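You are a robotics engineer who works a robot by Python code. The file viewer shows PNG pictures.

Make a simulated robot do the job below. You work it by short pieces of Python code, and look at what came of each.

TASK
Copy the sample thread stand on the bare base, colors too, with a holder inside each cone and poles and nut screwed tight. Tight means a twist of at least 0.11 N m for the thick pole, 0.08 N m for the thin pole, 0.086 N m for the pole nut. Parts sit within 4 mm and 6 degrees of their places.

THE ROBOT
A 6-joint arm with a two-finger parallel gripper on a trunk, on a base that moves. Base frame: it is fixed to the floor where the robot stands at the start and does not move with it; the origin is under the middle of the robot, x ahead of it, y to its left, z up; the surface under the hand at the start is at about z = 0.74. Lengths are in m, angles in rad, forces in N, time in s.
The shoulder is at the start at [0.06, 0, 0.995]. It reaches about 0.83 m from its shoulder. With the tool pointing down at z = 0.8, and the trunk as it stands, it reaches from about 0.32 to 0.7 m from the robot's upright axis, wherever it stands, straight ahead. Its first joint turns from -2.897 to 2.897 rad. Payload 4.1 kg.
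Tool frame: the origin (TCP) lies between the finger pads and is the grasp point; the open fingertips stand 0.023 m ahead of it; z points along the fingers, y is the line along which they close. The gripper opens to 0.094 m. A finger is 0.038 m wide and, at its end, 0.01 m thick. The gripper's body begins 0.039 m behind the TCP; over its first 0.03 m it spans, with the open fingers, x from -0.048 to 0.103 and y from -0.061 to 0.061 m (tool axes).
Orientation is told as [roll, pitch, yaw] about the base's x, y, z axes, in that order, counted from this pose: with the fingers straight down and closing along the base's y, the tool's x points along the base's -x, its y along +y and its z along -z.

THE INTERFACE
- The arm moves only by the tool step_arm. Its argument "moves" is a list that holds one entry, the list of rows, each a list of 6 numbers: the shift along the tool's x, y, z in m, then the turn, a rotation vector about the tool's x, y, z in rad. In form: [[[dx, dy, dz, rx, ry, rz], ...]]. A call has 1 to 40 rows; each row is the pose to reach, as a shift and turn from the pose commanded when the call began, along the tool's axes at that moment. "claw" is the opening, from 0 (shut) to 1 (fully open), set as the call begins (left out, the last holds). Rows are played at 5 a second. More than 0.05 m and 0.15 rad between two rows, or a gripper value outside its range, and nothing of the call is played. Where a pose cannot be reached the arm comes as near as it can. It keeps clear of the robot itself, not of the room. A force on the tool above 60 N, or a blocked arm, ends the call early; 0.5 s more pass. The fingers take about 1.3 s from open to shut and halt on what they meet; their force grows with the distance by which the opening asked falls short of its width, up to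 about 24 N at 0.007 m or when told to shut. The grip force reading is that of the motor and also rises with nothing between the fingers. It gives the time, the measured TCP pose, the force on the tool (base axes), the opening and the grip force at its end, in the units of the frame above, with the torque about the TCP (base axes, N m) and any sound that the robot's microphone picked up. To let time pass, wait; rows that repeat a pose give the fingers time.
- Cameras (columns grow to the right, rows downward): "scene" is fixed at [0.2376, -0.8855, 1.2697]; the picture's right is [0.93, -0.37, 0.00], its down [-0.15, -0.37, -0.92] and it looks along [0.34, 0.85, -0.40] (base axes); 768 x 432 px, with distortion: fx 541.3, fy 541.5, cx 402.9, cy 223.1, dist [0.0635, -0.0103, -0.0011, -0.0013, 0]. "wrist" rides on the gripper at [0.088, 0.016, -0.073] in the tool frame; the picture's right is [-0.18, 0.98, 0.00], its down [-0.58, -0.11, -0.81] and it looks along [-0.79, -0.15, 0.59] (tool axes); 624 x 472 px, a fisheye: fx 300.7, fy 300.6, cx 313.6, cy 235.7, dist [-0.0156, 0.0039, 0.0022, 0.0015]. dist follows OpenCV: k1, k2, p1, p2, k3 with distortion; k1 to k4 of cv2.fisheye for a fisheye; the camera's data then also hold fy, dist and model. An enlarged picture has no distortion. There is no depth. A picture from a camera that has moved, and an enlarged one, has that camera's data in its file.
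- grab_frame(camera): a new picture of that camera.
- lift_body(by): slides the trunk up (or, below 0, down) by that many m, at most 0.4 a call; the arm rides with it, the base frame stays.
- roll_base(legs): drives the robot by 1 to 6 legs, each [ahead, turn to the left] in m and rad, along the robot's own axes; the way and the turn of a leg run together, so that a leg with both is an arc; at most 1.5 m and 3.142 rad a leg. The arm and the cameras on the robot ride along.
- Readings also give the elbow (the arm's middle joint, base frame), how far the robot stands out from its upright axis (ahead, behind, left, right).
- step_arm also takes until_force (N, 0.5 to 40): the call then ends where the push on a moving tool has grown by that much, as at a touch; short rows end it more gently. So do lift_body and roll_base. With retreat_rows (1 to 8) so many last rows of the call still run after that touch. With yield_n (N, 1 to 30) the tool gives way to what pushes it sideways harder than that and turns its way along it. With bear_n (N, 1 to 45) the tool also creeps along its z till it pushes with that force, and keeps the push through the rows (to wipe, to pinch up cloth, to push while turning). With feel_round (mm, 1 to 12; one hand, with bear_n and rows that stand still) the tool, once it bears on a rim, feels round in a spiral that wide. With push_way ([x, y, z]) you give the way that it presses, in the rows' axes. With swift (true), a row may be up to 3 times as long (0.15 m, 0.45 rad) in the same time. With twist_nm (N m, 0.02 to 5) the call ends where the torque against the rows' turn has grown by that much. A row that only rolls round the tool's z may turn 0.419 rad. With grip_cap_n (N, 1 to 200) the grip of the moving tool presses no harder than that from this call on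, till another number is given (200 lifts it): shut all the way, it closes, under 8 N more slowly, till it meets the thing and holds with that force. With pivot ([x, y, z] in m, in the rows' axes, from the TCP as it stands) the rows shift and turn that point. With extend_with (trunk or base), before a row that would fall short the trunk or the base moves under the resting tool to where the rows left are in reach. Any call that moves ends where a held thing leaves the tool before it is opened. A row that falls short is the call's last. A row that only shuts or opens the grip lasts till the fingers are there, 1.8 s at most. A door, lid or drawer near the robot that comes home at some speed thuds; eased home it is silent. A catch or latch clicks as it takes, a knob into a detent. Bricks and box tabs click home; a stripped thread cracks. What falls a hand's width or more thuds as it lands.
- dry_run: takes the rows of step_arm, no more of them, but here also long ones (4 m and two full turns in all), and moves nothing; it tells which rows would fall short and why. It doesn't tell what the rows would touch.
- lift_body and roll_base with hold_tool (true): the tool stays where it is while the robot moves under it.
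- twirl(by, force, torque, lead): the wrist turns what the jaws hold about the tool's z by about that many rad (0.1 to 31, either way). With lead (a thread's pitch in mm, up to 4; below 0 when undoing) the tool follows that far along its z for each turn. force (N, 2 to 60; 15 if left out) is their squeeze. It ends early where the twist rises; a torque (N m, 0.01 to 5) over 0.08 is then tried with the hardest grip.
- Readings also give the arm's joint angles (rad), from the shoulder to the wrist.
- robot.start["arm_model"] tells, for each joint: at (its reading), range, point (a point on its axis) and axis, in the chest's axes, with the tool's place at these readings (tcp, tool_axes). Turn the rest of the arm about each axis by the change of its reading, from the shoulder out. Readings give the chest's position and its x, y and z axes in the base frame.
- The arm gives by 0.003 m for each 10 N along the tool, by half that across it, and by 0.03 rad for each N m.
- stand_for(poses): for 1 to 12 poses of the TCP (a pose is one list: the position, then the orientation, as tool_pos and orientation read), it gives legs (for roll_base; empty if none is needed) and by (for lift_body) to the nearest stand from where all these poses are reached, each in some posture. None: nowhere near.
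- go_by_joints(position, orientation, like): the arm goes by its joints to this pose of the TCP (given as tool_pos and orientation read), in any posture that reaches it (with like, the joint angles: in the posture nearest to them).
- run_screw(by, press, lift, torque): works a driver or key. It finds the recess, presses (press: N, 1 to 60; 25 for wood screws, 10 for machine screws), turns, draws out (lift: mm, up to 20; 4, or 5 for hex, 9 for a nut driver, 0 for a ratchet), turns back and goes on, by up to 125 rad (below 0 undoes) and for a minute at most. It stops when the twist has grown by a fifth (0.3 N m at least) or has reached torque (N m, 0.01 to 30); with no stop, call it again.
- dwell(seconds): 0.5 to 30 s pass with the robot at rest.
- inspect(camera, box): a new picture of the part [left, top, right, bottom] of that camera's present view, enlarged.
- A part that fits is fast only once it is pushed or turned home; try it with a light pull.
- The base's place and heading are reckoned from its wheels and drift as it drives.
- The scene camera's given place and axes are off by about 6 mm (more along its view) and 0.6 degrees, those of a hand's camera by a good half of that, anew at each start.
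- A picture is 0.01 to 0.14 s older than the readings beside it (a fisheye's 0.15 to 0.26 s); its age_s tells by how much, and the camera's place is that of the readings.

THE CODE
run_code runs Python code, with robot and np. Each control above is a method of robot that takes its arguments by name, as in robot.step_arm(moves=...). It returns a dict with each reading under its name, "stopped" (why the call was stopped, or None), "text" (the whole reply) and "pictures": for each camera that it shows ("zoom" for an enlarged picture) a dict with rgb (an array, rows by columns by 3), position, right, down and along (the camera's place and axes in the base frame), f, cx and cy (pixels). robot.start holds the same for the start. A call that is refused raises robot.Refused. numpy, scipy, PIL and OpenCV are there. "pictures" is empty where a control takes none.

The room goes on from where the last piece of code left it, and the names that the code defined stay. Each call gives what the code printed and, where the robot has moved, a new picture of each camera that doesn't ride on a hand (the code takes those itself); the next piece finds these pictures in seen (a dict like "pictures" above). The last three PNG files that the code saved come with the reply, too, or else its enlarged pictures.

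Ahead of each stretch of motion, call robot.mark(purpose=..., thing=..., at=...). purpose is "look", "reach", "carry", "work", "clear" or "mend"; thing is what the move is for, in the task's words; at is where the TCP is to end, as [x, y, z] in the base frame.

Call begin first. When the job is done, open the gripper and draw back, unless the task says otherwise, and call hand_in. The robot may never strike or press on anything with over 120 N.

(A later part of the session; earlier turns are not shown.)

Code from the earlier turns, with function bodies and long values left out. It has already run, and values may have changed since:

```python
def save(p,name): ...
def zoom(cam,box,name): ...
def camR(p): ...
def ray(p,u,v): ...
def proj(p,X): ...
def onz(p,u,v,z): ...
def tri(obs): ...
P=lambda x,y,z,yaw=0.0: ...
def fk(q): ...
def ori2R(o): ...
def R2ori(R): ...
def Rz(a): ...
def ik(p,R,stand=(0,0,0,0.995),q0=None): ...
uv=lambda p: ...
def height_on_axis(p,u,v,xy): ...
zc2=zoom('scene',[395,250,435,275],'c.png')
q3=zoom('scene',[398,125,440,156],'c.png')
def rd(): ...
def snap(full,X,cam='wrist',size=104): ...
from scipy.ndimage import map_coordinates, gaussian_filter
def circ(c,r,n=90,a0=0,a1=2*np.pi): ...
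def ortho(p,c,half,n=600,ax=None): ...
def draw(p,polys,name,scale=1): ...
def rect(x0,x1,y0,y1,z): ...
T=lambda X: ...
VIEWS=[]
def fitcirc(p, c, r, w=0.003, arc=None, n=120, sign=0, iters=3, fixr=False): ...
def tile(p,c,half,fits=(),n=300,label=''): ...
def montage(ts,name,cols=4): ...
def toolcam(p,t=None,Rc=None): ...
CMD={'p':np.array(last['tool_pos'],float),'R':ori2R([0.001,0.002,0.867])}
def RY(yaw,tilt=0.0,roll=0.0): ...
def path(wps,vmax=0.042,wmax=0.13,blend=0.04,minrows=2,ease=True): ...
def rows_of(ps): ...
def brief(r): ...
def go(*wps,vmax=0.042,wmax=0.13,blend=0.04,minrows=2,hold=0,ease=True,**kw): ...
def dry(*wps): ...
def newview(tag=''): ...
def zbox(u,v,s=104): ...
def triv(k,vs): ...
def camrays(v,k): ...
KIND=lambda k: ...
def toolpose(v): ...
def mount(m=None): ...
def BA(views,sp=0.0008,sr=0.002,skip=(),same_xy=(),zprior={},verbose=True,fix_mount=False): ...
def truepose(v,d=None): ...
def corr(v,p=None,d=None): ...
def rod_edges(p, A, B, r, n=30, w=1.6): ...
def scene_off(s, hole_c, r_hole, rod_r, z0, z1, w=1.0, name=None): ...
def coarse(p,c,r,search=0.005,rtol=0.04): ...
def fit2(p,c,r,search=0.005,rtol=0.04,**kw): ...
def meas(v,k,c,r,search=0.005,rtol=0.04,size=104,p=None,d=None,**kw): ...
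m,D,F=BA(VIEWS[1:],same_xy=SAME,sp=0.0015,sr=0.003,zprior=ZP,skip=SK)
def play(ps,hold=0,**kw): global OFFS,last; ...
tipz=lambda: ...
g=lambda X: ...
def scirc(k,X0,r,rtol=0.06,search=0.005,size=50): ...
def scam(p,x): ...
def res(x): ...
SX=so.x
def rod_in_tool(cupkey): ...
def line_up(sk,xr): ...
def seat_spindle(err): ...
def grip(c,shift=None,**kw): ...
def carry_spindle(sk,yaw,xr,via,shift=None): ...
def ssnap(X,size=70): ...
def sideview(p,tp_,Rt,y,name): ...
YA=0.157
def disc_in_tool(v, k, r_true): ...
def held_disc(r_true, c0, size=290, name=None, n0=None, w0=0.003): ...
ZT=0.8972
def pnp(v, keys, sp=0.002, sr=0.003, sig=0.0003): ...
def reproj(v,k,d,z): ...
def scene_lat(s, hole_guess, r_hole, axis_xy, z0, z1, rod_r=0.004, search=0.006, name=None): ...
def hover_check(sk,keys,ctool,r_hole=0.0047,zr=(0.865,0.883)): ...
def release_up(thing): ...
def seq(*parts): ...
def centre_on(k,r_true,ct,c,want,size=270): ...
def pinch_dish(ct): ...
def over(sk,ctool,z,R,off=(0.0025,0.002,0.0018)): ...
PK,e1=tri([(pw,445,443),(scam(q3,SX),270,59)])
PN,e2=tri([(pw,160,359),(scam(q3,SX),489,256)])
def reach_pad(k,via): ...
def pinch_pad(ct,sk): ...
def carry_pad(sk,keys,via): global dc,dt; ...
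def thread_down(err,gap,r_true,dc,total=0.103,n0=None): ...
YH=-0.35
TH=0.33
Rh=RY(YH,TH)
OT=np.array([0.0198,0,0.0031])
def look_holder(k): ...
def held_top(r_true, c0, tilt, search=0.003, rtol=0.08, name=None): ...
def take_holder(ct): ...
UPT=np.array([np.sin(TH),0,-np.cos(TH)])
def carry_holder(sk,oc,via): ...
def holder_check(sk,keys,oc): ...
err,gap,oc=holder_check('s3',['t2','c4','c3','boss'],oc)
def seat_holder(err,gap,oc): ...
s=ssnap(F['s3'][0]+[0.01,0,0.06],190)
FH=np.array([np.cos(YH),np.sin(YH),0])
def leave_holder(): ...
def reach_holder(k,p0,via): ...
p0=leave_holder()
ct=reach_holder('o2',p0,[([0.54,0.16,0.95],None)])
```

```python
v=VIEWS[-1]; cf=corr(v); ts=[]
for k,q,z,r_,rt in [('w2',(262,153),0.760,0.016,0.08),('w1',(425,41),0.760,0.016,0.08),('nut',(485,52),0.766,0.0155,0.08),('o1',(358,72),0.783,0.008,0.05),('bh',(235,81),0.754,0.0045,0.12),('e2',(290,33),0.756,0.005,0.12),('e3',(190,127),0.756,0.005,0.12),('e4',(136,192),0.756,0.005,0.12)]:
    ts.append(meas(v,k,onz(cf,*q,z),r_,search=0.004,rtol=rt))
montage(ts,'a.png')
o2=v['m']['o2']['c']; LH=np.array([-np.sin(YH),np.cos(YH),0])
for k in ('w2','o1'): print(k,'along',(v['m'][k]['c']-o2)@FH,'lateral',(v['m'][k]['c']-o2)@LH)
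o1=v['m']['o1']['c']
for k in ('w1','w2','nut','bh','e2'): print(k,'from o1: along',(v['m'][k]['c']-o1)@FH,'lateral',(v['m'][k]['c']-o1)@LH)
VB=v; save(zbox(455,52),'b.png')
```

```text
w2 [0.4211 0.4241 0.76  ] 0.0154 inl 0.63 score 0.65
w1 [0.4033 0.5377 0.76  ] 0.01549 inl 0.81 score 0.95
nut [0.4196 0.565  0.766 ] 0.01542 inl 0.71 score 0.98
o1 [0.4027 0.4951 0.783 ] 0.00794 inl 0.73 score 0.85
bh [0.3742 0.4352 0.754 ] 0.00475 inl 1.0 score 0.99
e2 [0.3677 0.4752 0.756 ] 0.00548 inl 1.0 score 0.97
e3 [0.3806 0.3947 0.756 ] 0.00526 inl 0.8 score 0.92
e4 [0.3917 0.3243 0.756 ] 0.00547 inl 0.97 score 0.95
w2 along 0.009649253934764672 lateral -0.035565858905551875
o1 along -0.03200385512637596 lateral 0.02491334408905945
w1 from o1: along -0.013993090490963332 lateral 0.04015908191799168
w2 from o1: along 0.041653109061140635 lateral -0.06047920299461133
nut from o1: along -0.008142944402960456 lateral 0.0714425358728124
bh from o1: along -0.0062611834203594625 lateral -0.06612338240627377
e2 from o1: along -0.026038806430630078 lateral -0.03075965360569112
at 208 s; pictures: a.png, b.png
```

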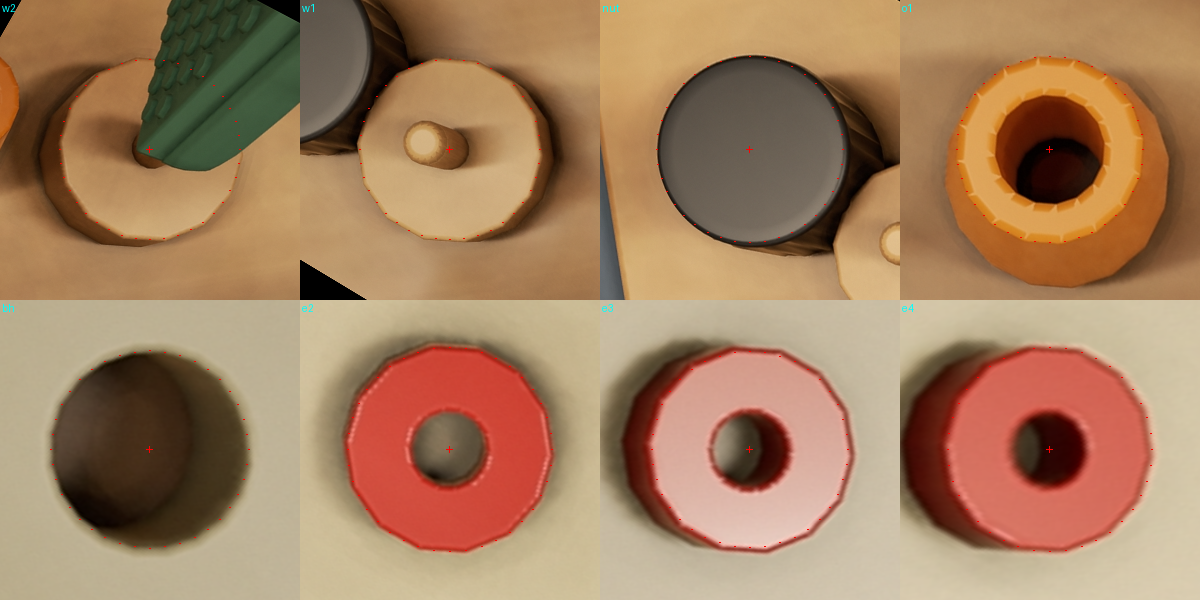

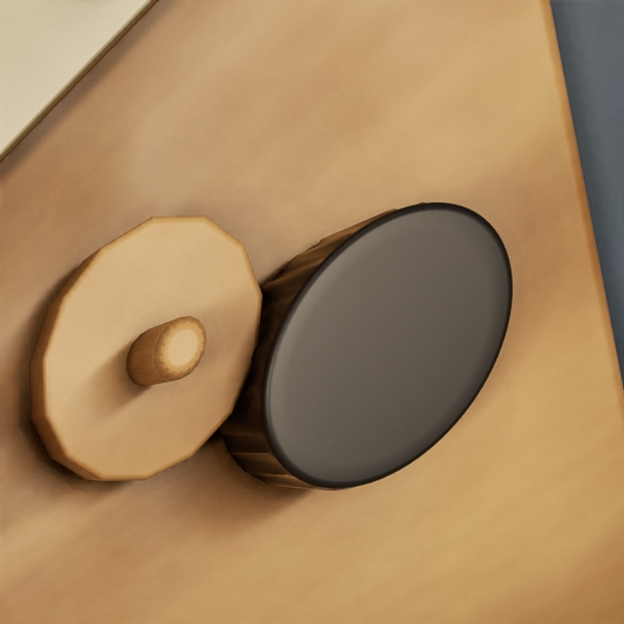

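```python
R2=RY(YA,TH); cw=CMD['p']+CMD['R']@ct
go((cw-R2@OT+[0,0,0.033],R2),claw=0.30,hold=2)
ct=look_holder('o2')
print(ct-OT, 'world offset',CMD['R']@(ct-OT))
assert np.linalg.norm((CMD['R']@(ct-OT))[:2])<0.004
oc=take_holder(ct)
```

```text
t 209.6 pos [0.444, 0.4624, 0.8116] ori [0.0, 0.334, 0.156] F [-0.6, 0.9, -1.1] T [0.03, -0.01, -0.02] open 0.028 grip 0.0 | meas-cmd [-1.4 -1.8 -0.2] [-1.  4. -1.] | stop None
   > mean force: [-0.01, -0.25, -0.09]
   > joints allow a turn about the tool's z of: [2.618, -3.316]
cam in tool(meas) [ 88.8  17.6 -72.1] cam in cmd [ 90.   16.  -71.7] rot [ 0.1 -1.9  0.6]
o2 [0.4235 0.461  0.783 ] 0.00797 inl 0.96 score 0.92
ho2 [0.4235 0.461  0.783 ] 0.00456 inl 0.74 score 0.8
top in tool [0.0098 0.0005 0.0333]
[-0.01    0.0005  0.0302] world offset [-0.0004  0.0004 -0.0318]
t 211.4 pos [0.4438, 0.4643, 0.7801] ori [0.0, 0.334, 0.154] F [-0.7, 0.0, -0.2] T [-0.01, -0.02, -0.02] open 0.028 grip 0.1 | meas-cmd [-1.2 -0.4  0.1] [-1.  4. -3.] | stop None
   > joints allow a turn about the tool's z of: [2.618, -3.316]
held top [ 0.0205 -0.0005  0.0033] r 0.00445 score 0.95
t 212.5 pos [0.4448, 0.4626, 0.7803] ori [0.0, 0.334, 0.154] F [0.0, -0.2, 0.0] T [-0.03, 0.02, 0.02] open 0.0198 grip 14.3 | meas-cmd [-0.2 -2.1  0.3] [-1.  4. -3.] | stop None
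   > mean force: [0.3, 0.18, -0.13]
   > joints allow a turn about the tool's z of: [2.618, -3.316]
held top [ 0.0203 -0.0002  0.0033] r 0.00454 score 0.92
at 213 s; pictures: scene, b.png, a.png
```

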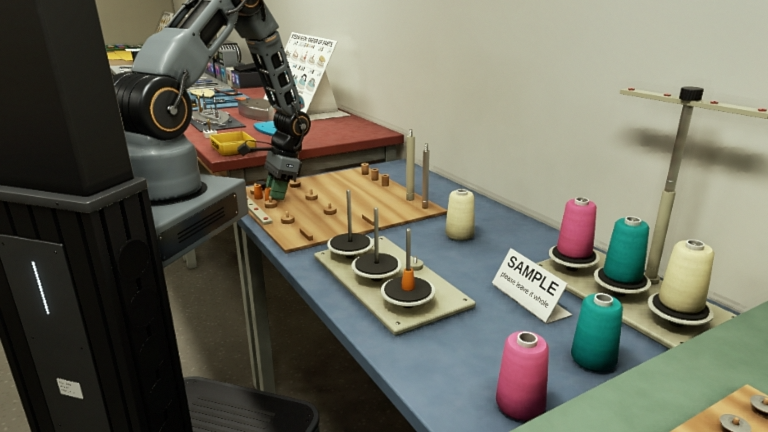

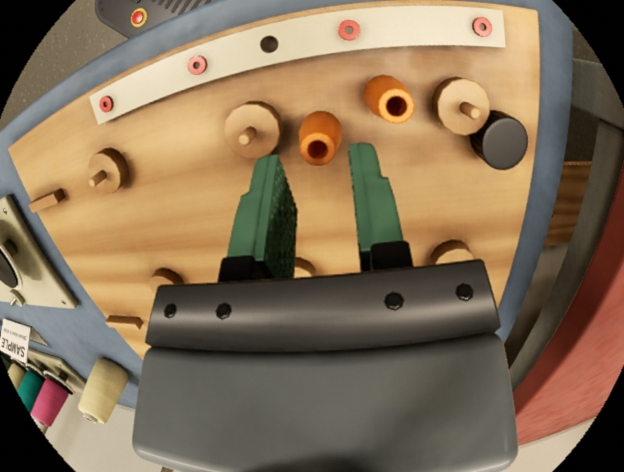

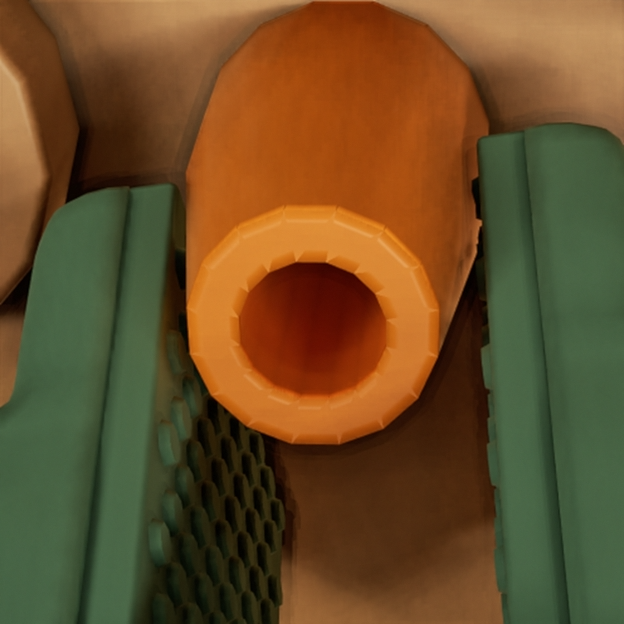

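```python
def carry_holder(sk,oc,via):
    ob=oc-0.035*UPT; h=over(sk,ob,ZT+0.006,Rh,off=(0.003,0.0012,0.0003)); p0=CMD['p'].copy()
    robot.mark(purpose='carry',thing='holder',at=(h-[0,0,0.117]).tolist())
    play(seq(([(p0+[0,0,0.04],None)],dict(vmax=0.02,ease=False)),([(p0+[0.005,-0.01,0.075],None)]+via+[(h+[-0.005,0.035,0.018],Rh),(h,None)],dict(blend=0.05))),hold=2)
def holder_check(sk,keys,oc):
    v=newview('ho'+sk); oc2,_=held_top(0.0046,oc,TH); ob=oc2-0.035*UPT
    ts=[meas(v,k,F[k][0],F[k][1],search=0.004,rtol=0.08) for k in keys]
    good=[k for k in keys if v['m'][k] is not None and v['m'][k]['score']>0.6]
    d=pnp(v,good); tp_,Rt=truepose(v,d); b=tp_+Rt@ob; e=b-F['t'+sk[1]][0]; print('base-tip',e,'true-cmd',tp_-CMD['p'])
    cf=corr(v,d=d); A=np.r_[F[sk][0][:2],0.787]; B=np.r_[F[sk][0][:2],0.88]; q=proj(cf,(A+B)/2)[0]; pz=corr(v,zbox(q[0],q[1]+15),d)
    nn=np.cross([0,0,1],A-pz['position']); nn/=np.linalg.norm(nn)
    draw(pz,[np.array([A+sg*0.004*nn,B+sg*0.004*nn]) for sg in(-1,1)]+[circ(b,0.01125,60)],'b.png')
    s=ssnap(F['t'+sk[1]][0],60); e1=rod_edges(s,np.r_[F[sk][0][:2],0.878],np.r_[F[sk][0][:2],0.892],0.004,w=1.0)
    az=np.arctan2(*(s['position']-b)[[1,0]]); f=fitcirc(s,b,0.0111,w=0.002,arc=(az-1.5,az+0.9),fixr=True)
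    o1=(f['c']-F[sk][0])@e1['n']-e1['off'][1]; print('scene rod',e1['off'],e1['rad'],'base',f['c'],f['inl'],'lateral',round(o1,4),'pnp',round(e@e1['n'],4))
    draw(s,e1['pts']+[circ(f['c'],f['r'],60)],'c.png'); montage(ts,'a.png',cols=len(ts))
    err=e[:2]+0.7*(o1-e@e1['n'])*e1['n'][:2]; print('err',err); return err,e[2],oc2
carry_holder('s2',oc,[([0.52,0.20,0.955],RY(-0.2,TH))])
err,gap,oc=holder_check('s2',['t1','t3','c4','c2','boss'],oc)
```

```text
t 216.8 pos [0.558, -0.0434, 0.9363] ori [-0.002, 0.328, -0.354] F [-0.1, -0.1, 0.1] T [-0.02, 0.01, -0.02] open 0.0198 grip 13.7 | meas-cmd [-1.8 -2.7  1.3] [-2. -1. -3.] | stop None
   > mean force: [0.24, -0.01, 0.11]
   > joints allow a turn about the tool's z of: [3.142, -2.793]
cam in tool(meas) [ 89.4  18.1 -72.3] cam in cmd [ 90.6  15.4 -73.1] rot [-3.6 -0.6 -4.2]
held top [ 0.0202 -0.0001  0.0032] r 0.0046 score 0.96
t1 [0.5208 0.0745 0.8972] 0.0024 inl 0.82 score 0.8
t3 [ 0.5556 -0.1444  0.8972] 0.0028 inl 0.65 score 0.76
c4 [ 0.5169 -0.1911  0.7523] 0.00371 inl 0.71 score 0.58
c2 [0.6086 0.1287 0.7523] 0.00377 inl 0.83 score 0.96
boss [ 0.6244 -0.0208  0.7612] 0.01574 inl 0.7 score 0.64
pnp [-0.4 -0.6  0.   1.4 -0.3 -1.4] cost 1.3
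base-tip [ 0.0001 -0.      0.0074] true-cmd [-0.0031 -0.0012  0.0011]
scene rod [-0.0001 -0.0001] [0.004 0.004] base [ 0.5361 -0.038   0.9046] 0.8083333333333333 lateral 0.0005 pnp -0.0001
err [-0.0003  0.0001]
at 217 s; pictures: scene, b.png, c.png, a.png
```

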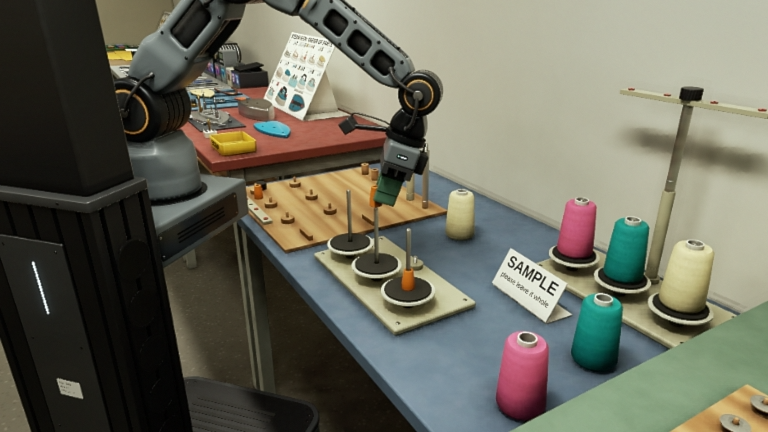

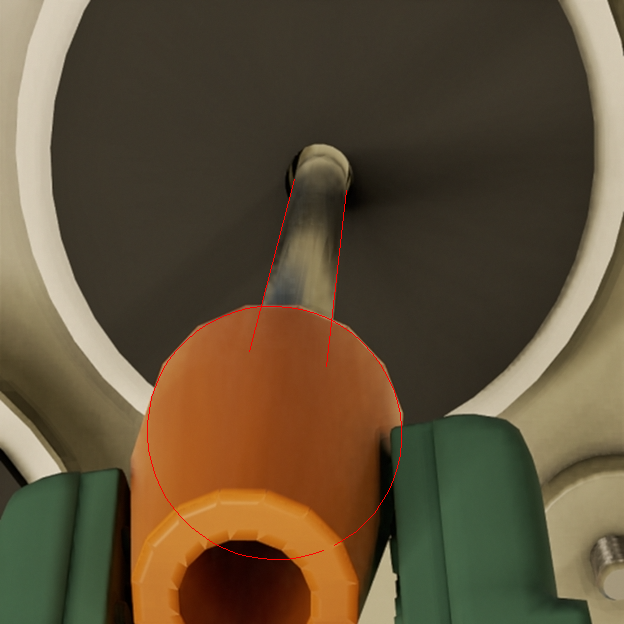

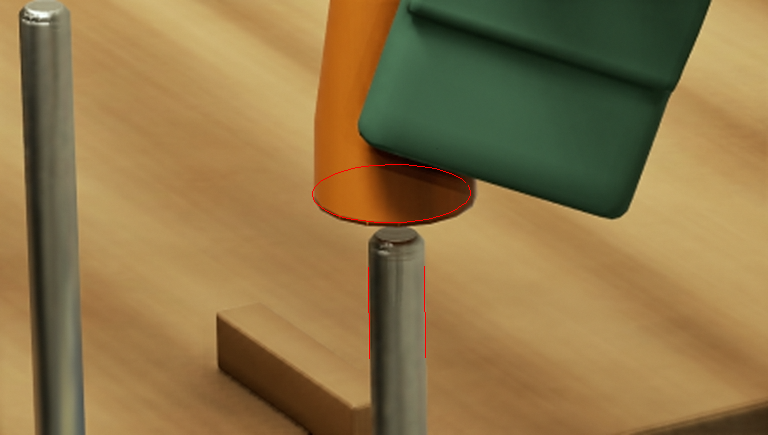

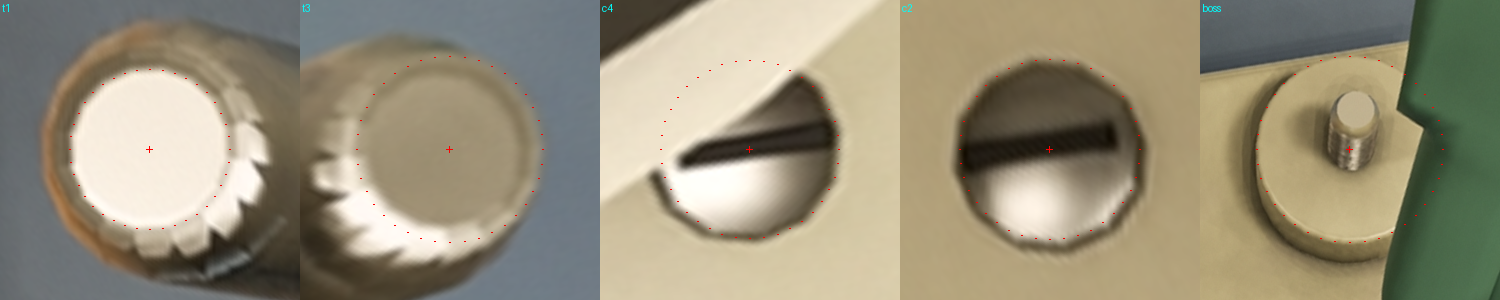

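```python
seat_holder(err,gap,oc)
def leave_holder(c=0.32):
    robot.mark(purpose='clear',thing='holder',at=(CMD['p']+[0,0,0.11]).tolist())
    grip(c); p0=CMD['p'].copy()
    go((p0+0.006*FH+[0,0,0.03],None),(p0+0.008*FH+[0,0,0.115],None)); return p0
p0=leave_holder()
F['o1']=(VB['m']['o1']['c'].copy(),0.008)
ct=reach_holder('o1',p0,[([0.525,0.17,0.95],None)])
```

```text
t 218.2 pos [0.5576, -0.0412, 0.9175] ori [-0.002, 0.328, -0.356] F [-0.2, 0.6, 0.0] T [-0.01, 0.01, -0.01] open 0.0198 grip 14.0 | meas-cmd [-2.5 -0.4  1.9] [-2. -1. -5.] | stop None
   > joints allow a turn about the tool's z of: [3.142, -2.793]
held top [ 0.0202 -0.0002  0.0032] r 0.0046 score 0.96
t 223.2 pos [0.5586, -0.0432, 0.8188] ori [-0.002, 0.33, -0.356] F [0.9, 0.5, 0.8] T [0.02, 0.0, -0.01] open 0.0198 grip 13.9 | meas-cmd [-1.5 -2.4  0.7] [-2.  1. -5.] | stop stopped in row 21: the force on the tool changed by as much as was asked; the commanded pose now lies on the row's line, as far along as the tool got
   > joints allow a turn about the tool's z of: [3.142, -2.793]
   > stopped in row 21: the force on the tool changed by as much as was asked; the commanded pose now lies on the row's line, as far along as the tool got
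base at 0.7876875
t 223.9 pos [0.5586, -0.0432, 0.8187] ori [-0.002, 0.328, -0.356] F [0.2, 0.2, 0.7] T [0.0, 0.03, 0.03] open 0.0298 grip 0.0 | meas-cmd [-1.5 -2.4  0.6] [-2. -1. -5.] | stop None
   > mean force: [-0.06, 0.34, 0.4]
   > joints allow a turn about the tool's z of: [3.142, -2.793]
t 225.3 pos [0.566, -0.0459, 0.9352] ori [-0.002, 0.328, -0.354] F [0.4, -0.4, 0.5] T [0.03, 0.01, 0.02] open 0.0298 grip 0.1 | meas-cmd [-1.6 -2.3  2.1] [-2. -1. -3.] | stop None
   > joints allow a turn about the tool's z of: [3.142, -2.793]
t 229.2 pos [0.4206, 0.4879, 0.82] ori [-0.002, 0.328, -0.354] F [0.6, -1.2, 0.5] T [-0.04, 0.03, 0.02] open 0.0298 grip 0.0 | meas-cmd [-1.6 -1.5  0.5] [-2. -1. -3.] | stop None
   > mean force: [0.08, -0.17, 0.22]
   > joints allow a turn about the tool's z of: [2.269, -3.491]
cam in tool(meas) [ 89.1  18.8 -71.9] cam in cmd [ 90.3  17.3 -71.8] rot [-4.2 -0.4 -4.9]
o1 [0.4028 0.4958 0.783 ] 0.00801 inl 0.93 score 0.88
ho1 [0.4029 0.4958 0.783 ] 0.0046 inl 0.88 score 0.87
top in tool [ 0.0053 -0.0008  0.0401]
at 229 s; pictures: scene, b.png, a.png
```

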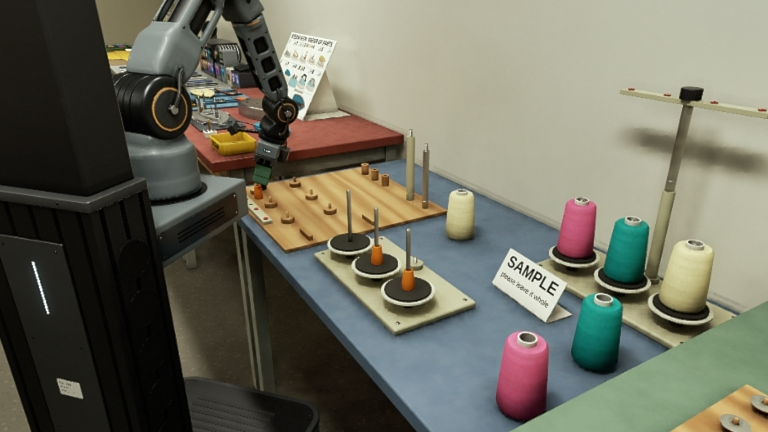

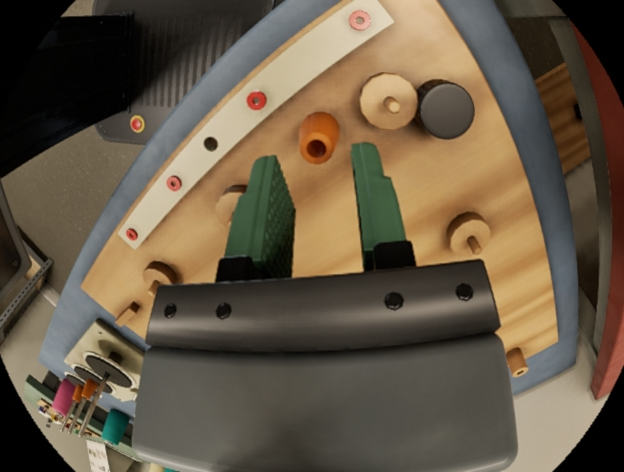

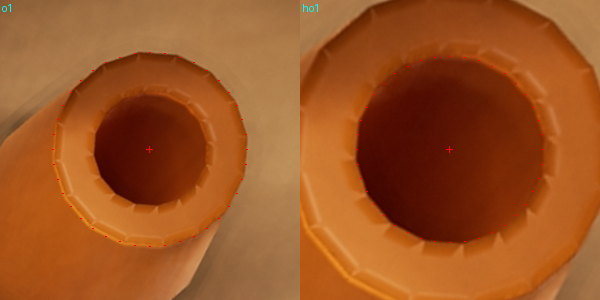

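```python
v=VIEWS[-1]; ts=[]
for k in ('w1','nut','bh','e2','e3','e4'): ts.append(meas(v,k,VB['m'][k]['c'],VB['m'][k]['r'],search=0.004,rtol=0.06))
ts.append(meas(v,'e1',onz(corr(v),360,20,0.756),0.0055,search=0.003,rtol=0.06)); VB2=v
for k in ('w1','nut','bh','e2','e3','e4','o1'):
    print(k,*tri([(w['m'][k]['cam'],*proj(w['m'][k]['cam'],w['m'][k]['c'])[0]) for w in (VB,VB2)]))
oc=take_holder(ct)
carry_holder('s1',oc,[([0.505,0.24,0.955],None)])
err,gap,oc=holder_check('s1',['t2','t3','c2','boss','c1'],oc)
```

```text
w1 [0.4034 0.5384 0.76  ] 0.01557 inl 0.68 score 0.94
nut [0.4197 0.5653 0.766 ] 0.01566 inl 0.62 score 0.96
bh [0.3744 0.4353 0.754 ] 0.00476 inl 1.0 score 0.99
e2 [0.3681 0.4752 0.756 ] 0.0055 inl 1.0 score 0.96
e3 [0.3809 0.3946 0.756 ] 0.00548 inl 0.98 score 0.95
e4 [0.3919 0.3242 0.756 ] 0.00549 inl 0.96 score 0.96
e1 [0.3568 0.5459 0.756 ] 0.00537 inl 1.0 score 0.94
w1 [0.4037 0.5384 0.7578] [0.0002, 0.0002]
nut [0.4198 0.5654 0.7655] [0.0001, 0.0001]
bh [0.3743 0.4353 0.7541] [0.0001, 0.0001]
e2 [0.3679 0.4753 0.7567] [0.0002, 0.0002]
e3 [0.3807 0.3956 0.7573] [0.0001, 0.0001]
e4 [0.3917 0.3254 0.7571] [0.0001, 0.0001]
o1 [0.4031 0.4953 0.7813] [0.0002, 0.0002]
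t 231.2 pos [0.4238, 0.4861, 0.7797] ori [-0.002, 0.33, -0.356] F [-0.3, -0.5, 0.2] T [0.01, 0.01, -0.01] open 0.0298 grip 0.1 | meas-cmd [ 0.2 -1.9 -0.1] [-2.  1. -5.] | stop None
   > joints allow a turn about the tool's z of: [2.443, -3.491]
held top [0.0215 0.0002 0.0037] r 0.0045 score 0.95
t 232.2 pos [0.4221, 0.4864, 0.7803] ori [-0.002, 0.33, -0.356] F [-0.4, 0.3, -1.1] T [0.0, -0.01, 0.0] open 0.0204 grip 13.4 | meas-cmd [-1.5 -1.6  0.5] [-2.  1. -5.] | stop None
   > mean force: [0.18, -0.1, -0.07]
   > joints allow a turn about the tool's z of: [2.443, -3.491]
held top [ 0.0204 -0.0004  0.0033] r 0.0046 score 0.94
t 236.1 pos [0.5411, 0.0666, 0.9352] ori [-0.002, 0.33, -0.354] F [0.1, 0.6, -0.2] T [-0.03, -0.01, 0.04] open 0.0204 grip 13.5 | meas-cmd [-1.8 -2.1  0.2] [-2.  1. -3.] | stop None
   > mean force: [-0.01, 0.22, -0.29]
   > joints allow a turn about the tool's z of: [2.967, -2.967]
cam in tool(meas) [ 89.1  17.4 -72.7] cam in cmd [ 90.   15.2 -72.5] rot [-1.9 -1.2 -5.3]
held top [ 0.0202 -0.0004  0.0032] r 0.00465 score 0.96
t2 [ 0.5379 -0.0355  0.8972] 0.00318 inl 0.78 score 0.72
t3 [ 0.5546 -0.145   0.8972] 0.00284 inl 0.68 score 0.81
c2 [0.6086 0.1282 0.7523] 0.00379 inl 0.86 score 0.96
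boss [ 0.6232 -0.0233  0.7612] 0.01739 inl 0.47 score 0.24
c1 [0.4698 0.1065 0.7523] 0.00393 inl 0.76 score 0.95
pnp [-0.2 -0.4 -0.3  1.  -1.9  3.7] cost 3.2
base-tip [0.0008 0.     0.0063] true-cmd [-0.0025 -0.0012  0.0001]
scene rod [-0.0001 -0.    ] [0.0039 0.004 ] base [0.5212 0.0757 0.9035] 0.85 lateral -0.0002 pnp -0.0008
err [0.0004 0.0001]
at 236 s; pictures: scene, b.png, c.png, a.png
```

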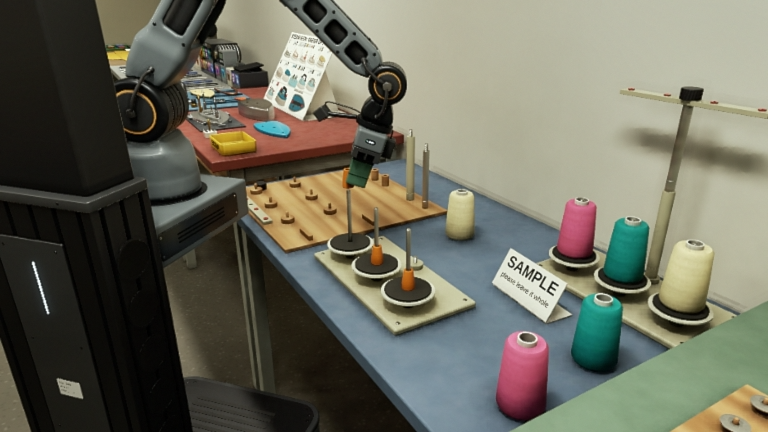

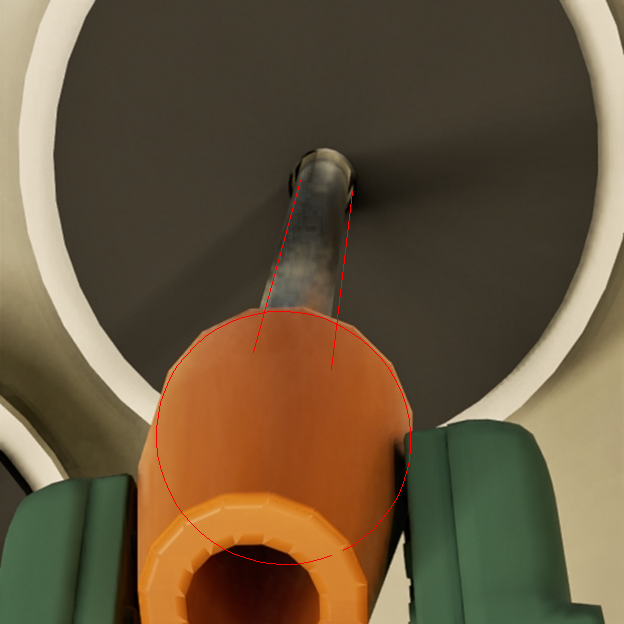

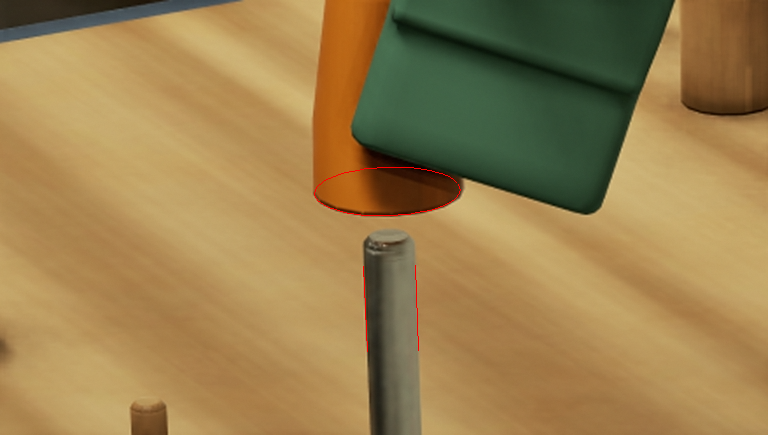

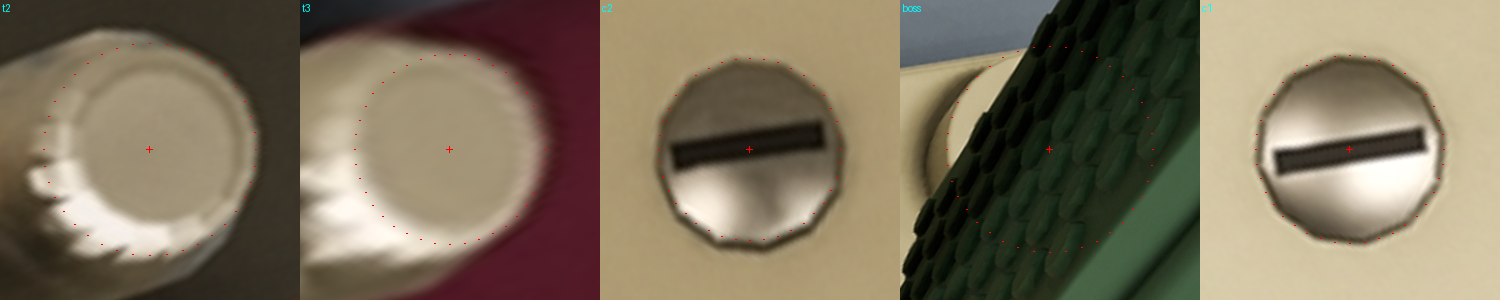

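```python
seat_holder(err,gap,oc)
p0=leave_holder(0.42)
Rk=RY(-0.40); gk=np.r_[PK[:2],0.906]+[0.001,0.0015,0]
robot.mark(purpose='reach',thing='thick pole',at=gk.tolist())
go((p0+[0.03,0.05,0.15],RY(YH,0.25)),(gk+[-0.04,-0.02,0.075],Rk),(gk+[0,0,0.062],None),hold=2,blend=0.04)
v=newview('pk'); save(v['full'],'b.png')
ts=[meas(v,'kt',PK,0.003,search=0.005,rtol=0.12),meas(v,'ks',np.r_[PK[:2],0.918],0.010,search=0.005,rtol=0.05),meas(v,'nt',PN,0.003,search=0.005,rtol=0.12),meas(v,'ns',np.r_[PN[:2],0.898],0.008,search=0.005,rtol=0.05)]
montage(ts,'a.png'); save(v['z']['ks'],'c.png')
```

```text
t 237.5 pos [0.5413, 0.0661, 0.9186] ori [-0.002, 0.33, -0.356] F [0.8, -0.2, -0.8] T [0.0, -0.03, 0.0] open 0.0204 grip 13.1 | meas-cmd [-1.2 -2.5  1.9] [-2.  1. -5.] | stop None
   > joints allow a turn about the tool's z of: [2.967, -2.967]
held top [ 0.0202 -0.0004  0.0033] r 0.00464 score 0.96
t 242.6 pos [0.5405, 0.0668, 0.8172] ori [-0.002, 0.33, -0.356] F [0.4, 1.0, 1.1] T [-0.01, 0.03, -0.02] open 0.0204 grip 13.1 | meas-cmd [-2.  -1.8  0.2] [-2.  1. -5.] | stop stopped in row 21: the force on the tool changed by as much as was asked; the commanded pose now lies on the row's line, as far along as the tool got
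   > joints allow a turn about the tool's z of: [2.967, -2.967]
   > stopped in row 21: the force on the tool changed by as much as was asked; the commanded pose now lies on the row's line, as far along as the tool got
base at 0.7855125
t 243.3 pos [0.5405, 0.0667, 0.817] ori [-0.002, 0.33, -0.356] F [0.5, 0.0, 0.5] T [-0.02, -0.01, -0.01] open 0.0392 grip 0.0 | meas-cmd [-2.  -1.9 -0. ] [-2.  1. -5.] | stop None
   > mean force: [0.32, 0.11, -0.27]
   > joints allow a turn about the tool's z of: [2.967, -2.967]
t 244.7 pos [0.5484, 0.064, 0.9334] ori [0.0, 0.328, -0.356] F [-0.4, 1.4, -0.4] T [-0.02, -0.03, -0.01] open 0.0392 grip 0.1 | meas-cmd [-1.6 -1.8  1.4] [-1. -2. -6.] | stop None
   > joints allow a turn about the tool's z of: [2.967, -2.967]
t 247.5 pos [0.7722, 0.3402, 0.9688] ori [0.0, -0.003, -0.407] F [0.5, -0.2, -0.3] T [-0.01, 0.02, 0.01] open 0.0392 grip 0.1 | meas-cmd [ 0.2 -0.5  0.8] [-1. -3. -7.] | stop None
   > mean force: [0.32, 0.16, -0.33]
   > joints allow a turn about the tool's z of: [2.269, -3.491]
cam in tool(meas) [ 90.3  17.  -72.1] cam in cmd [ 90.   17.3 -72.6] rot [-3.   0.4 -4.6]
kt [0.77   0.3387 0.936 ] 0.003 inl 0.97 score 0.9
ks [0.7698 0.3389 0.918 ] 0.01042 inl 0.67 score 0.7
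nt [0.7767 0.2707 0.9159] 0.00365 inl 0.57 score 0.2
ns [0.7804 0.2695 0.898 ] 0.00783 inl 0.62 score 0.39
at 247 s; pictures: scene, b.png, a.png, c.png
```

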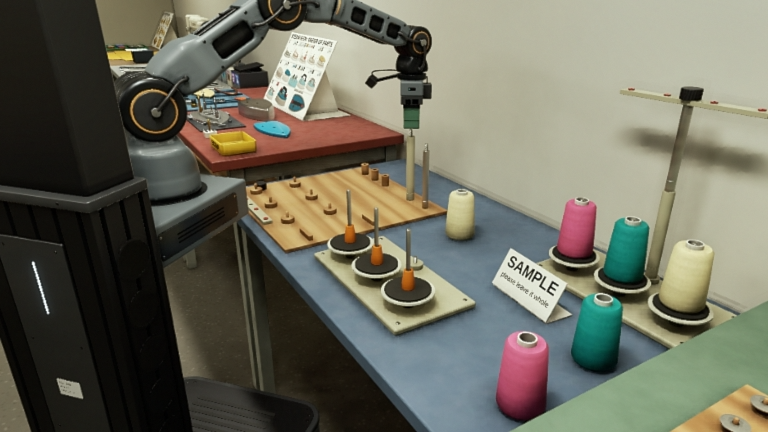

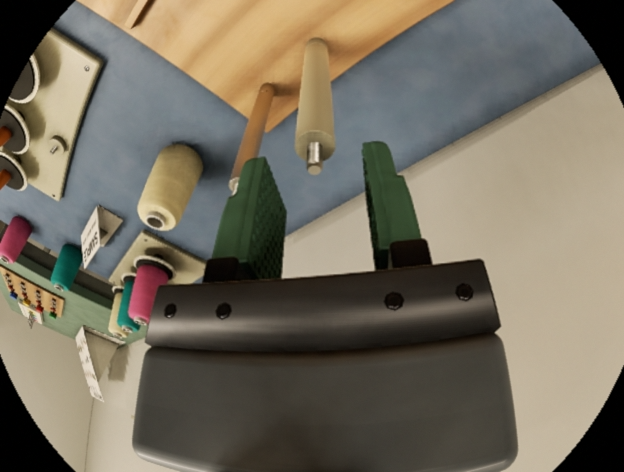

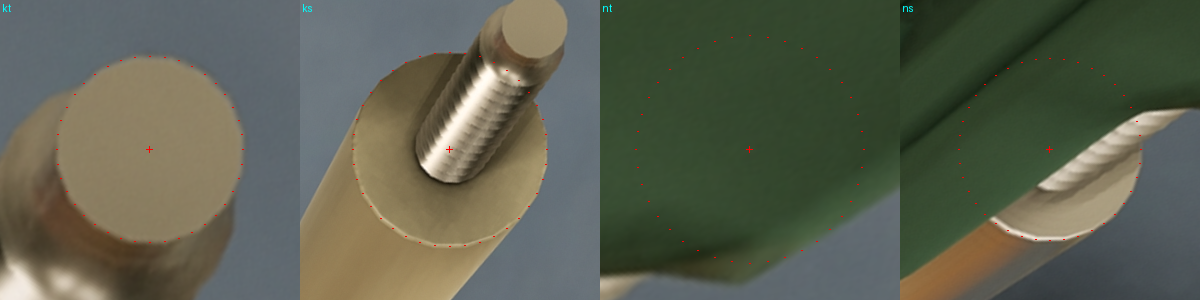

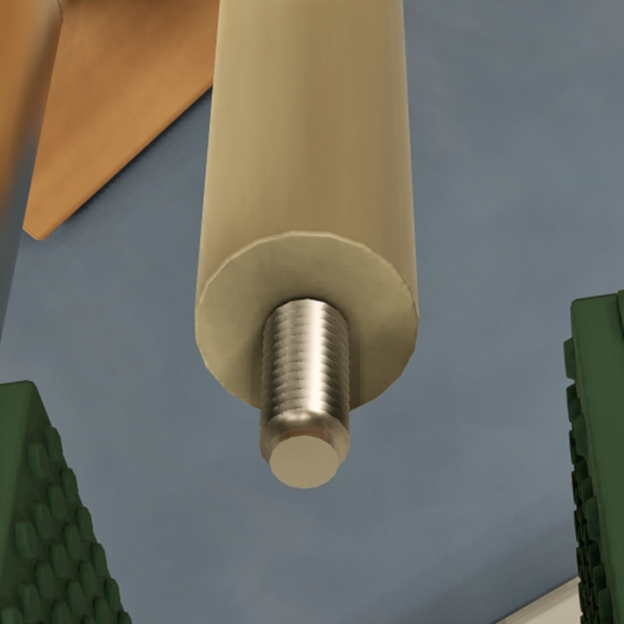

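```python
for k in ('nt','ns'): v['m'].pop(k)
tp_,Rt=truepose(v); kt=Rt.T@(v['m']['kt']['c']-tp_); ks=Rt.T@(v['m']['ks']['c']-tp_); print(kt,ks)
def pitch(p,xy,z0,z1):
    d=p['position']-np.r_[xy[:2],z0]; d[2]=0; d/=np.linalg.norm(d); n=np.array([-d[1],d[0],0]); zs=np.linspace(z0,z1,400); img=p['rgb'].astype(float).mean(2); best=np.zeros(200); ps=np.linspace(0.001,0.002,200)
    for a in np.linspace(-0.8,0.8,9):
        X=np.r_[xy[:2],0]+0.004*(np.cos(a)*d+np.sin(a)*n)+zs[:,None]*[0,0,1]; q=proj(p,X); I=map_coordinates(img,[q[:,1],q[:,0]],order=1); I=(I-gaussian_filter(I,40))*np.hanning(400)
        best+=np.abs(np.exp(2j*np.pi*zs[None]/ps[:,None])@I)**2
    return ps[best.argmax()]
print('pitch',pitch(scam(q3,SX),PK,0.919,0.932),pitch(scam(q3,SX),PN,0.899,0.912),pitch(scam(zc2,SX),F['boss'][0],0.762,0.772))
s=ssnap(np.r_[PK[:2],0.945],60); save(s,'a.png')
e=rod_edges(s,np.r_[PK[:2],0.905],np.r_[PK[:2],0.914],0.0104,w=0.5); print('pole',e['off'],e['rad'],e['n'])
yf=-(0.0392/2+0.009); ef=rod_edges(s,tp_+Rt@[0,yf,0.008],tp_+Rt@[0,yf,0.018],0.019,w=0.3); print('finger',ef['off'],ef['rad'],ef['n'])
draw(s,e['pts']+ef['pts'],'a.png')
pole_true=np.r_[PK[:2],0.91]+e['off'].mean()*e['n']; tool_true=tp_+ef['off'].mean()*ef['n']
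print('scene: pole-tool along n',(pole_true-tool_true)@e['n'],' wrist:',(v['m']['ks']['c']-tp_)@e['n'], 'tool x',Rt[:,0])
print('stud top',height_on_axis(scam(zc2,SX),388,121,F['boss'][0]))
```

```text
[-0.001  -0.0029  0.0318] [-0.0007 -0.0028  0.0497]
pitch 0.0012512562814070353 0.0012512562814070353 0.0012512562814070353
pole [ 0. -0.] [0.0105 0.0104] [-0.9142  0.4053  0.    ]
finger [0.0021 0.0021] [0.0196 0.0196] [ 0.9147 -0.4041  0.0008]
scene: pole-tool along n 0.0003371875622344958  wrist: -0.0007493462232799158 tool x [-0.9193  0.3937 -0.0008]
stud top (np.float64(0.7757262631603776), np.float64(0.00014065724436174298), np.float64(1.0728224422944117))
at 247 s; pictures: a.png
```

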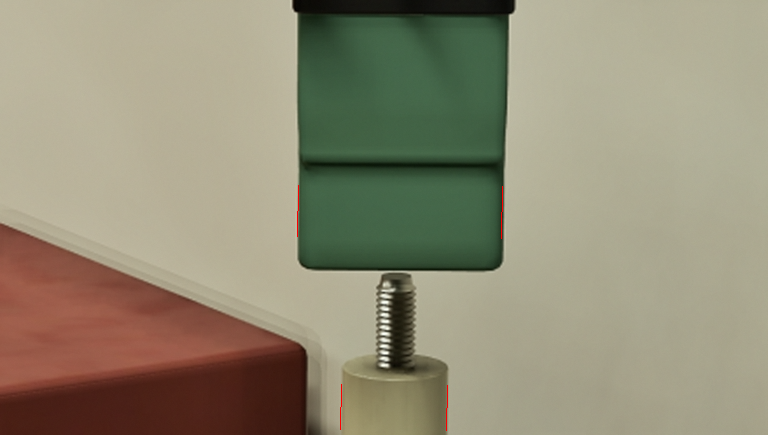

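```python
go((CMD['p']+CMD['R']@[0.0002,-0.0028,0.012],None),(CMD['p']+CMD['R']@[0.0002,-0.0028,0.0607],None),vmax=0.02,blend=0.005,hold=2)
def pole_centring(P_,rad,opening,zsh):
    v=newview('pc'); tp_,Rt=truepose(v)
    pz=toolcam(zbox(315,170,150),*mount()); e=rod_edges(pz,[0,0,0.0],[0,0,0.05],rad,w=0.6); print('wrist',e['off'],e['rad'],e['n']); draw(pz,e['pts'],'b.png')
    s=ssnap(np.r_[P_[:2],tp_[2]-0.02],60)
    es=rod_edges(s,np.r_[P_[:2],tp_[2]-0.055],np.r_[P_[:2],tp_[2]-0.038],rad,w=0.5)
    yf=-(opening/2+0.009); ef=rod_edges(s,tp_+Rt@[0,yf,0.008],tp_+Rt@[0,yf,0.018],0.0195,w=0.35); draw(s,es['pts']+ef['pts'],'a.png')
    dx=(np.r_[P_[:2],tp_[2]]+es['off'].mean()*es['n']-tp_-ef['off'].mean()*ef['n'])@es['n']; ns=Rt.T@es['n']; print('scene',es['rad'],ef['rad'],dx)
    xy=np.linalg.solve(np.array([ns[:2],e['n'][:2]]),[dx,e['off'][0]]); print('pole in tool',xy); return xy
xy=pole_centring(PK,0.0104,0.0392,0.918)
```

```text
t 249.1 pos [0.7692, 0.3353, 0.9082] ori [0.0, -0.003, -0.407] F [0.1, -0.2, 0.1] T [0.0, 0.03, 0.0] open 0.0392 grip 0.0 | meas-cmd [-1.5 -2.9  0.9] [-1. -3. -7.] | stop None
   > mean force: [-0.07, -0.41, 0.24]
   > joints allow a turn about the tool's z of: [2.269, -3.491]
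cam in tool(meas) [ 88.8  18.6 -72.2] cam in cmd [ 89.2  15.9 -72.8] rot [-2.6 -2.7 -4.1]
wrist [-0.001  -0.0009] [0.0105 0.0104] [ 0.1605 -0.987   0.    ]
scene [0.0104 0.0104] [0.0197 0.0198] 0.0005505385776732382
pole in tool [0.0005 0.0011]
at 249 s; pictures: scene, b.png, a.png
```

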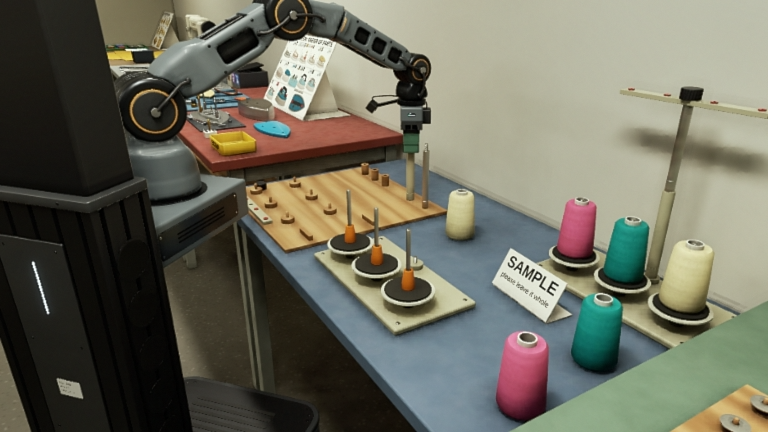

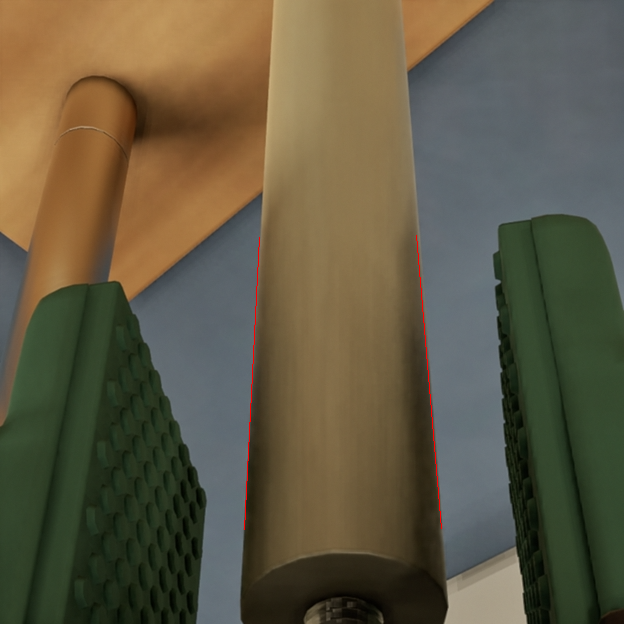

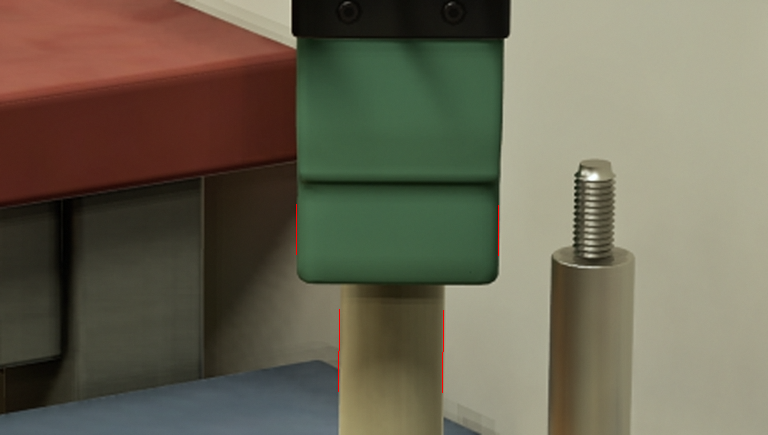

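```python
r=grip(0.0,shift=CMD['R']@[0.0005,0.0008,0],grip_cap_n=200); assert 0.016<r['opening']<0.023
ST=np.r_[F['boss'][0][:2],0.7757]; Rw=RY(2.35)
h=ST+[0.003,0.0012,0.159+0.006]; p0=CMD['p'].copy()
robot.mark(purpose='carry',thing='thick pole',at=(h-[0,0,0.009]).tolist())
ps=seq(([(p0+[0,0,0.02],None)],dict(vmax=0.012,ease=False)),([(p0+[-0.03,0.0,0.055],None),([0.70,0.27,0.97],RY(0.3)),([0.66,0.11,0.97],RY(1.4)),(h+[0.004,0.015,0.022],Rw),(h,None)],dict(blend=0.03,wmax=0.14)))
print(len(ps),robot.dry_run(moves=[rows_of(ps)])['text'])
play(ps,hold=2)
v=newview('pk_h'); save(v['full'],'b.png'); v['z']['e']=zbox(318,65); save(v['z']['e'],'a.png')
s=ssnap(ST+[0,0,0.01],60); save(s,'c.png')
```

```text
t 251.3 pos [0.7696, 0.3371, 0.9087] ori [0.0, -0.001, -0.407] F [-0.3, 0.5, -0.3] T [-0.02, 0.04, 0.01] open 0.0204 grip 24.3 | meas-cmd [-1.  -2.1  1.4] [-0. -1. -7.] | stop None
   > mean force: [-0.08, 0.05, 0.18]
   > joints allow a turn about the tool's z of: [2.269, -3.491]
26 every row is in reach
t 257.0 pos [0.6246, -0.0231, 0.9421] ori [0.002, 0.003, 2.344] F [-0.2, -0.5, -1.1] T [0.0, -0.03, -0.02] open 0.0204 grip 24.2 | meas-cmd [-2.4 -2.8  1.4] [-4. -1. -6.] | stop None
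   > mean force: [0.11, -0.36, -1.63]
   > joints allow a turn about the tool's z of: [5.76, 0.0]
cam in tool(meas) [ 85.7  16.9 -72.8] cam in cmd [ 85.7  21.  -74.5] rot [-2.8 -0.5 -6. ]
at 257 s; pictures: scene, b.png, a.png, c.png
```

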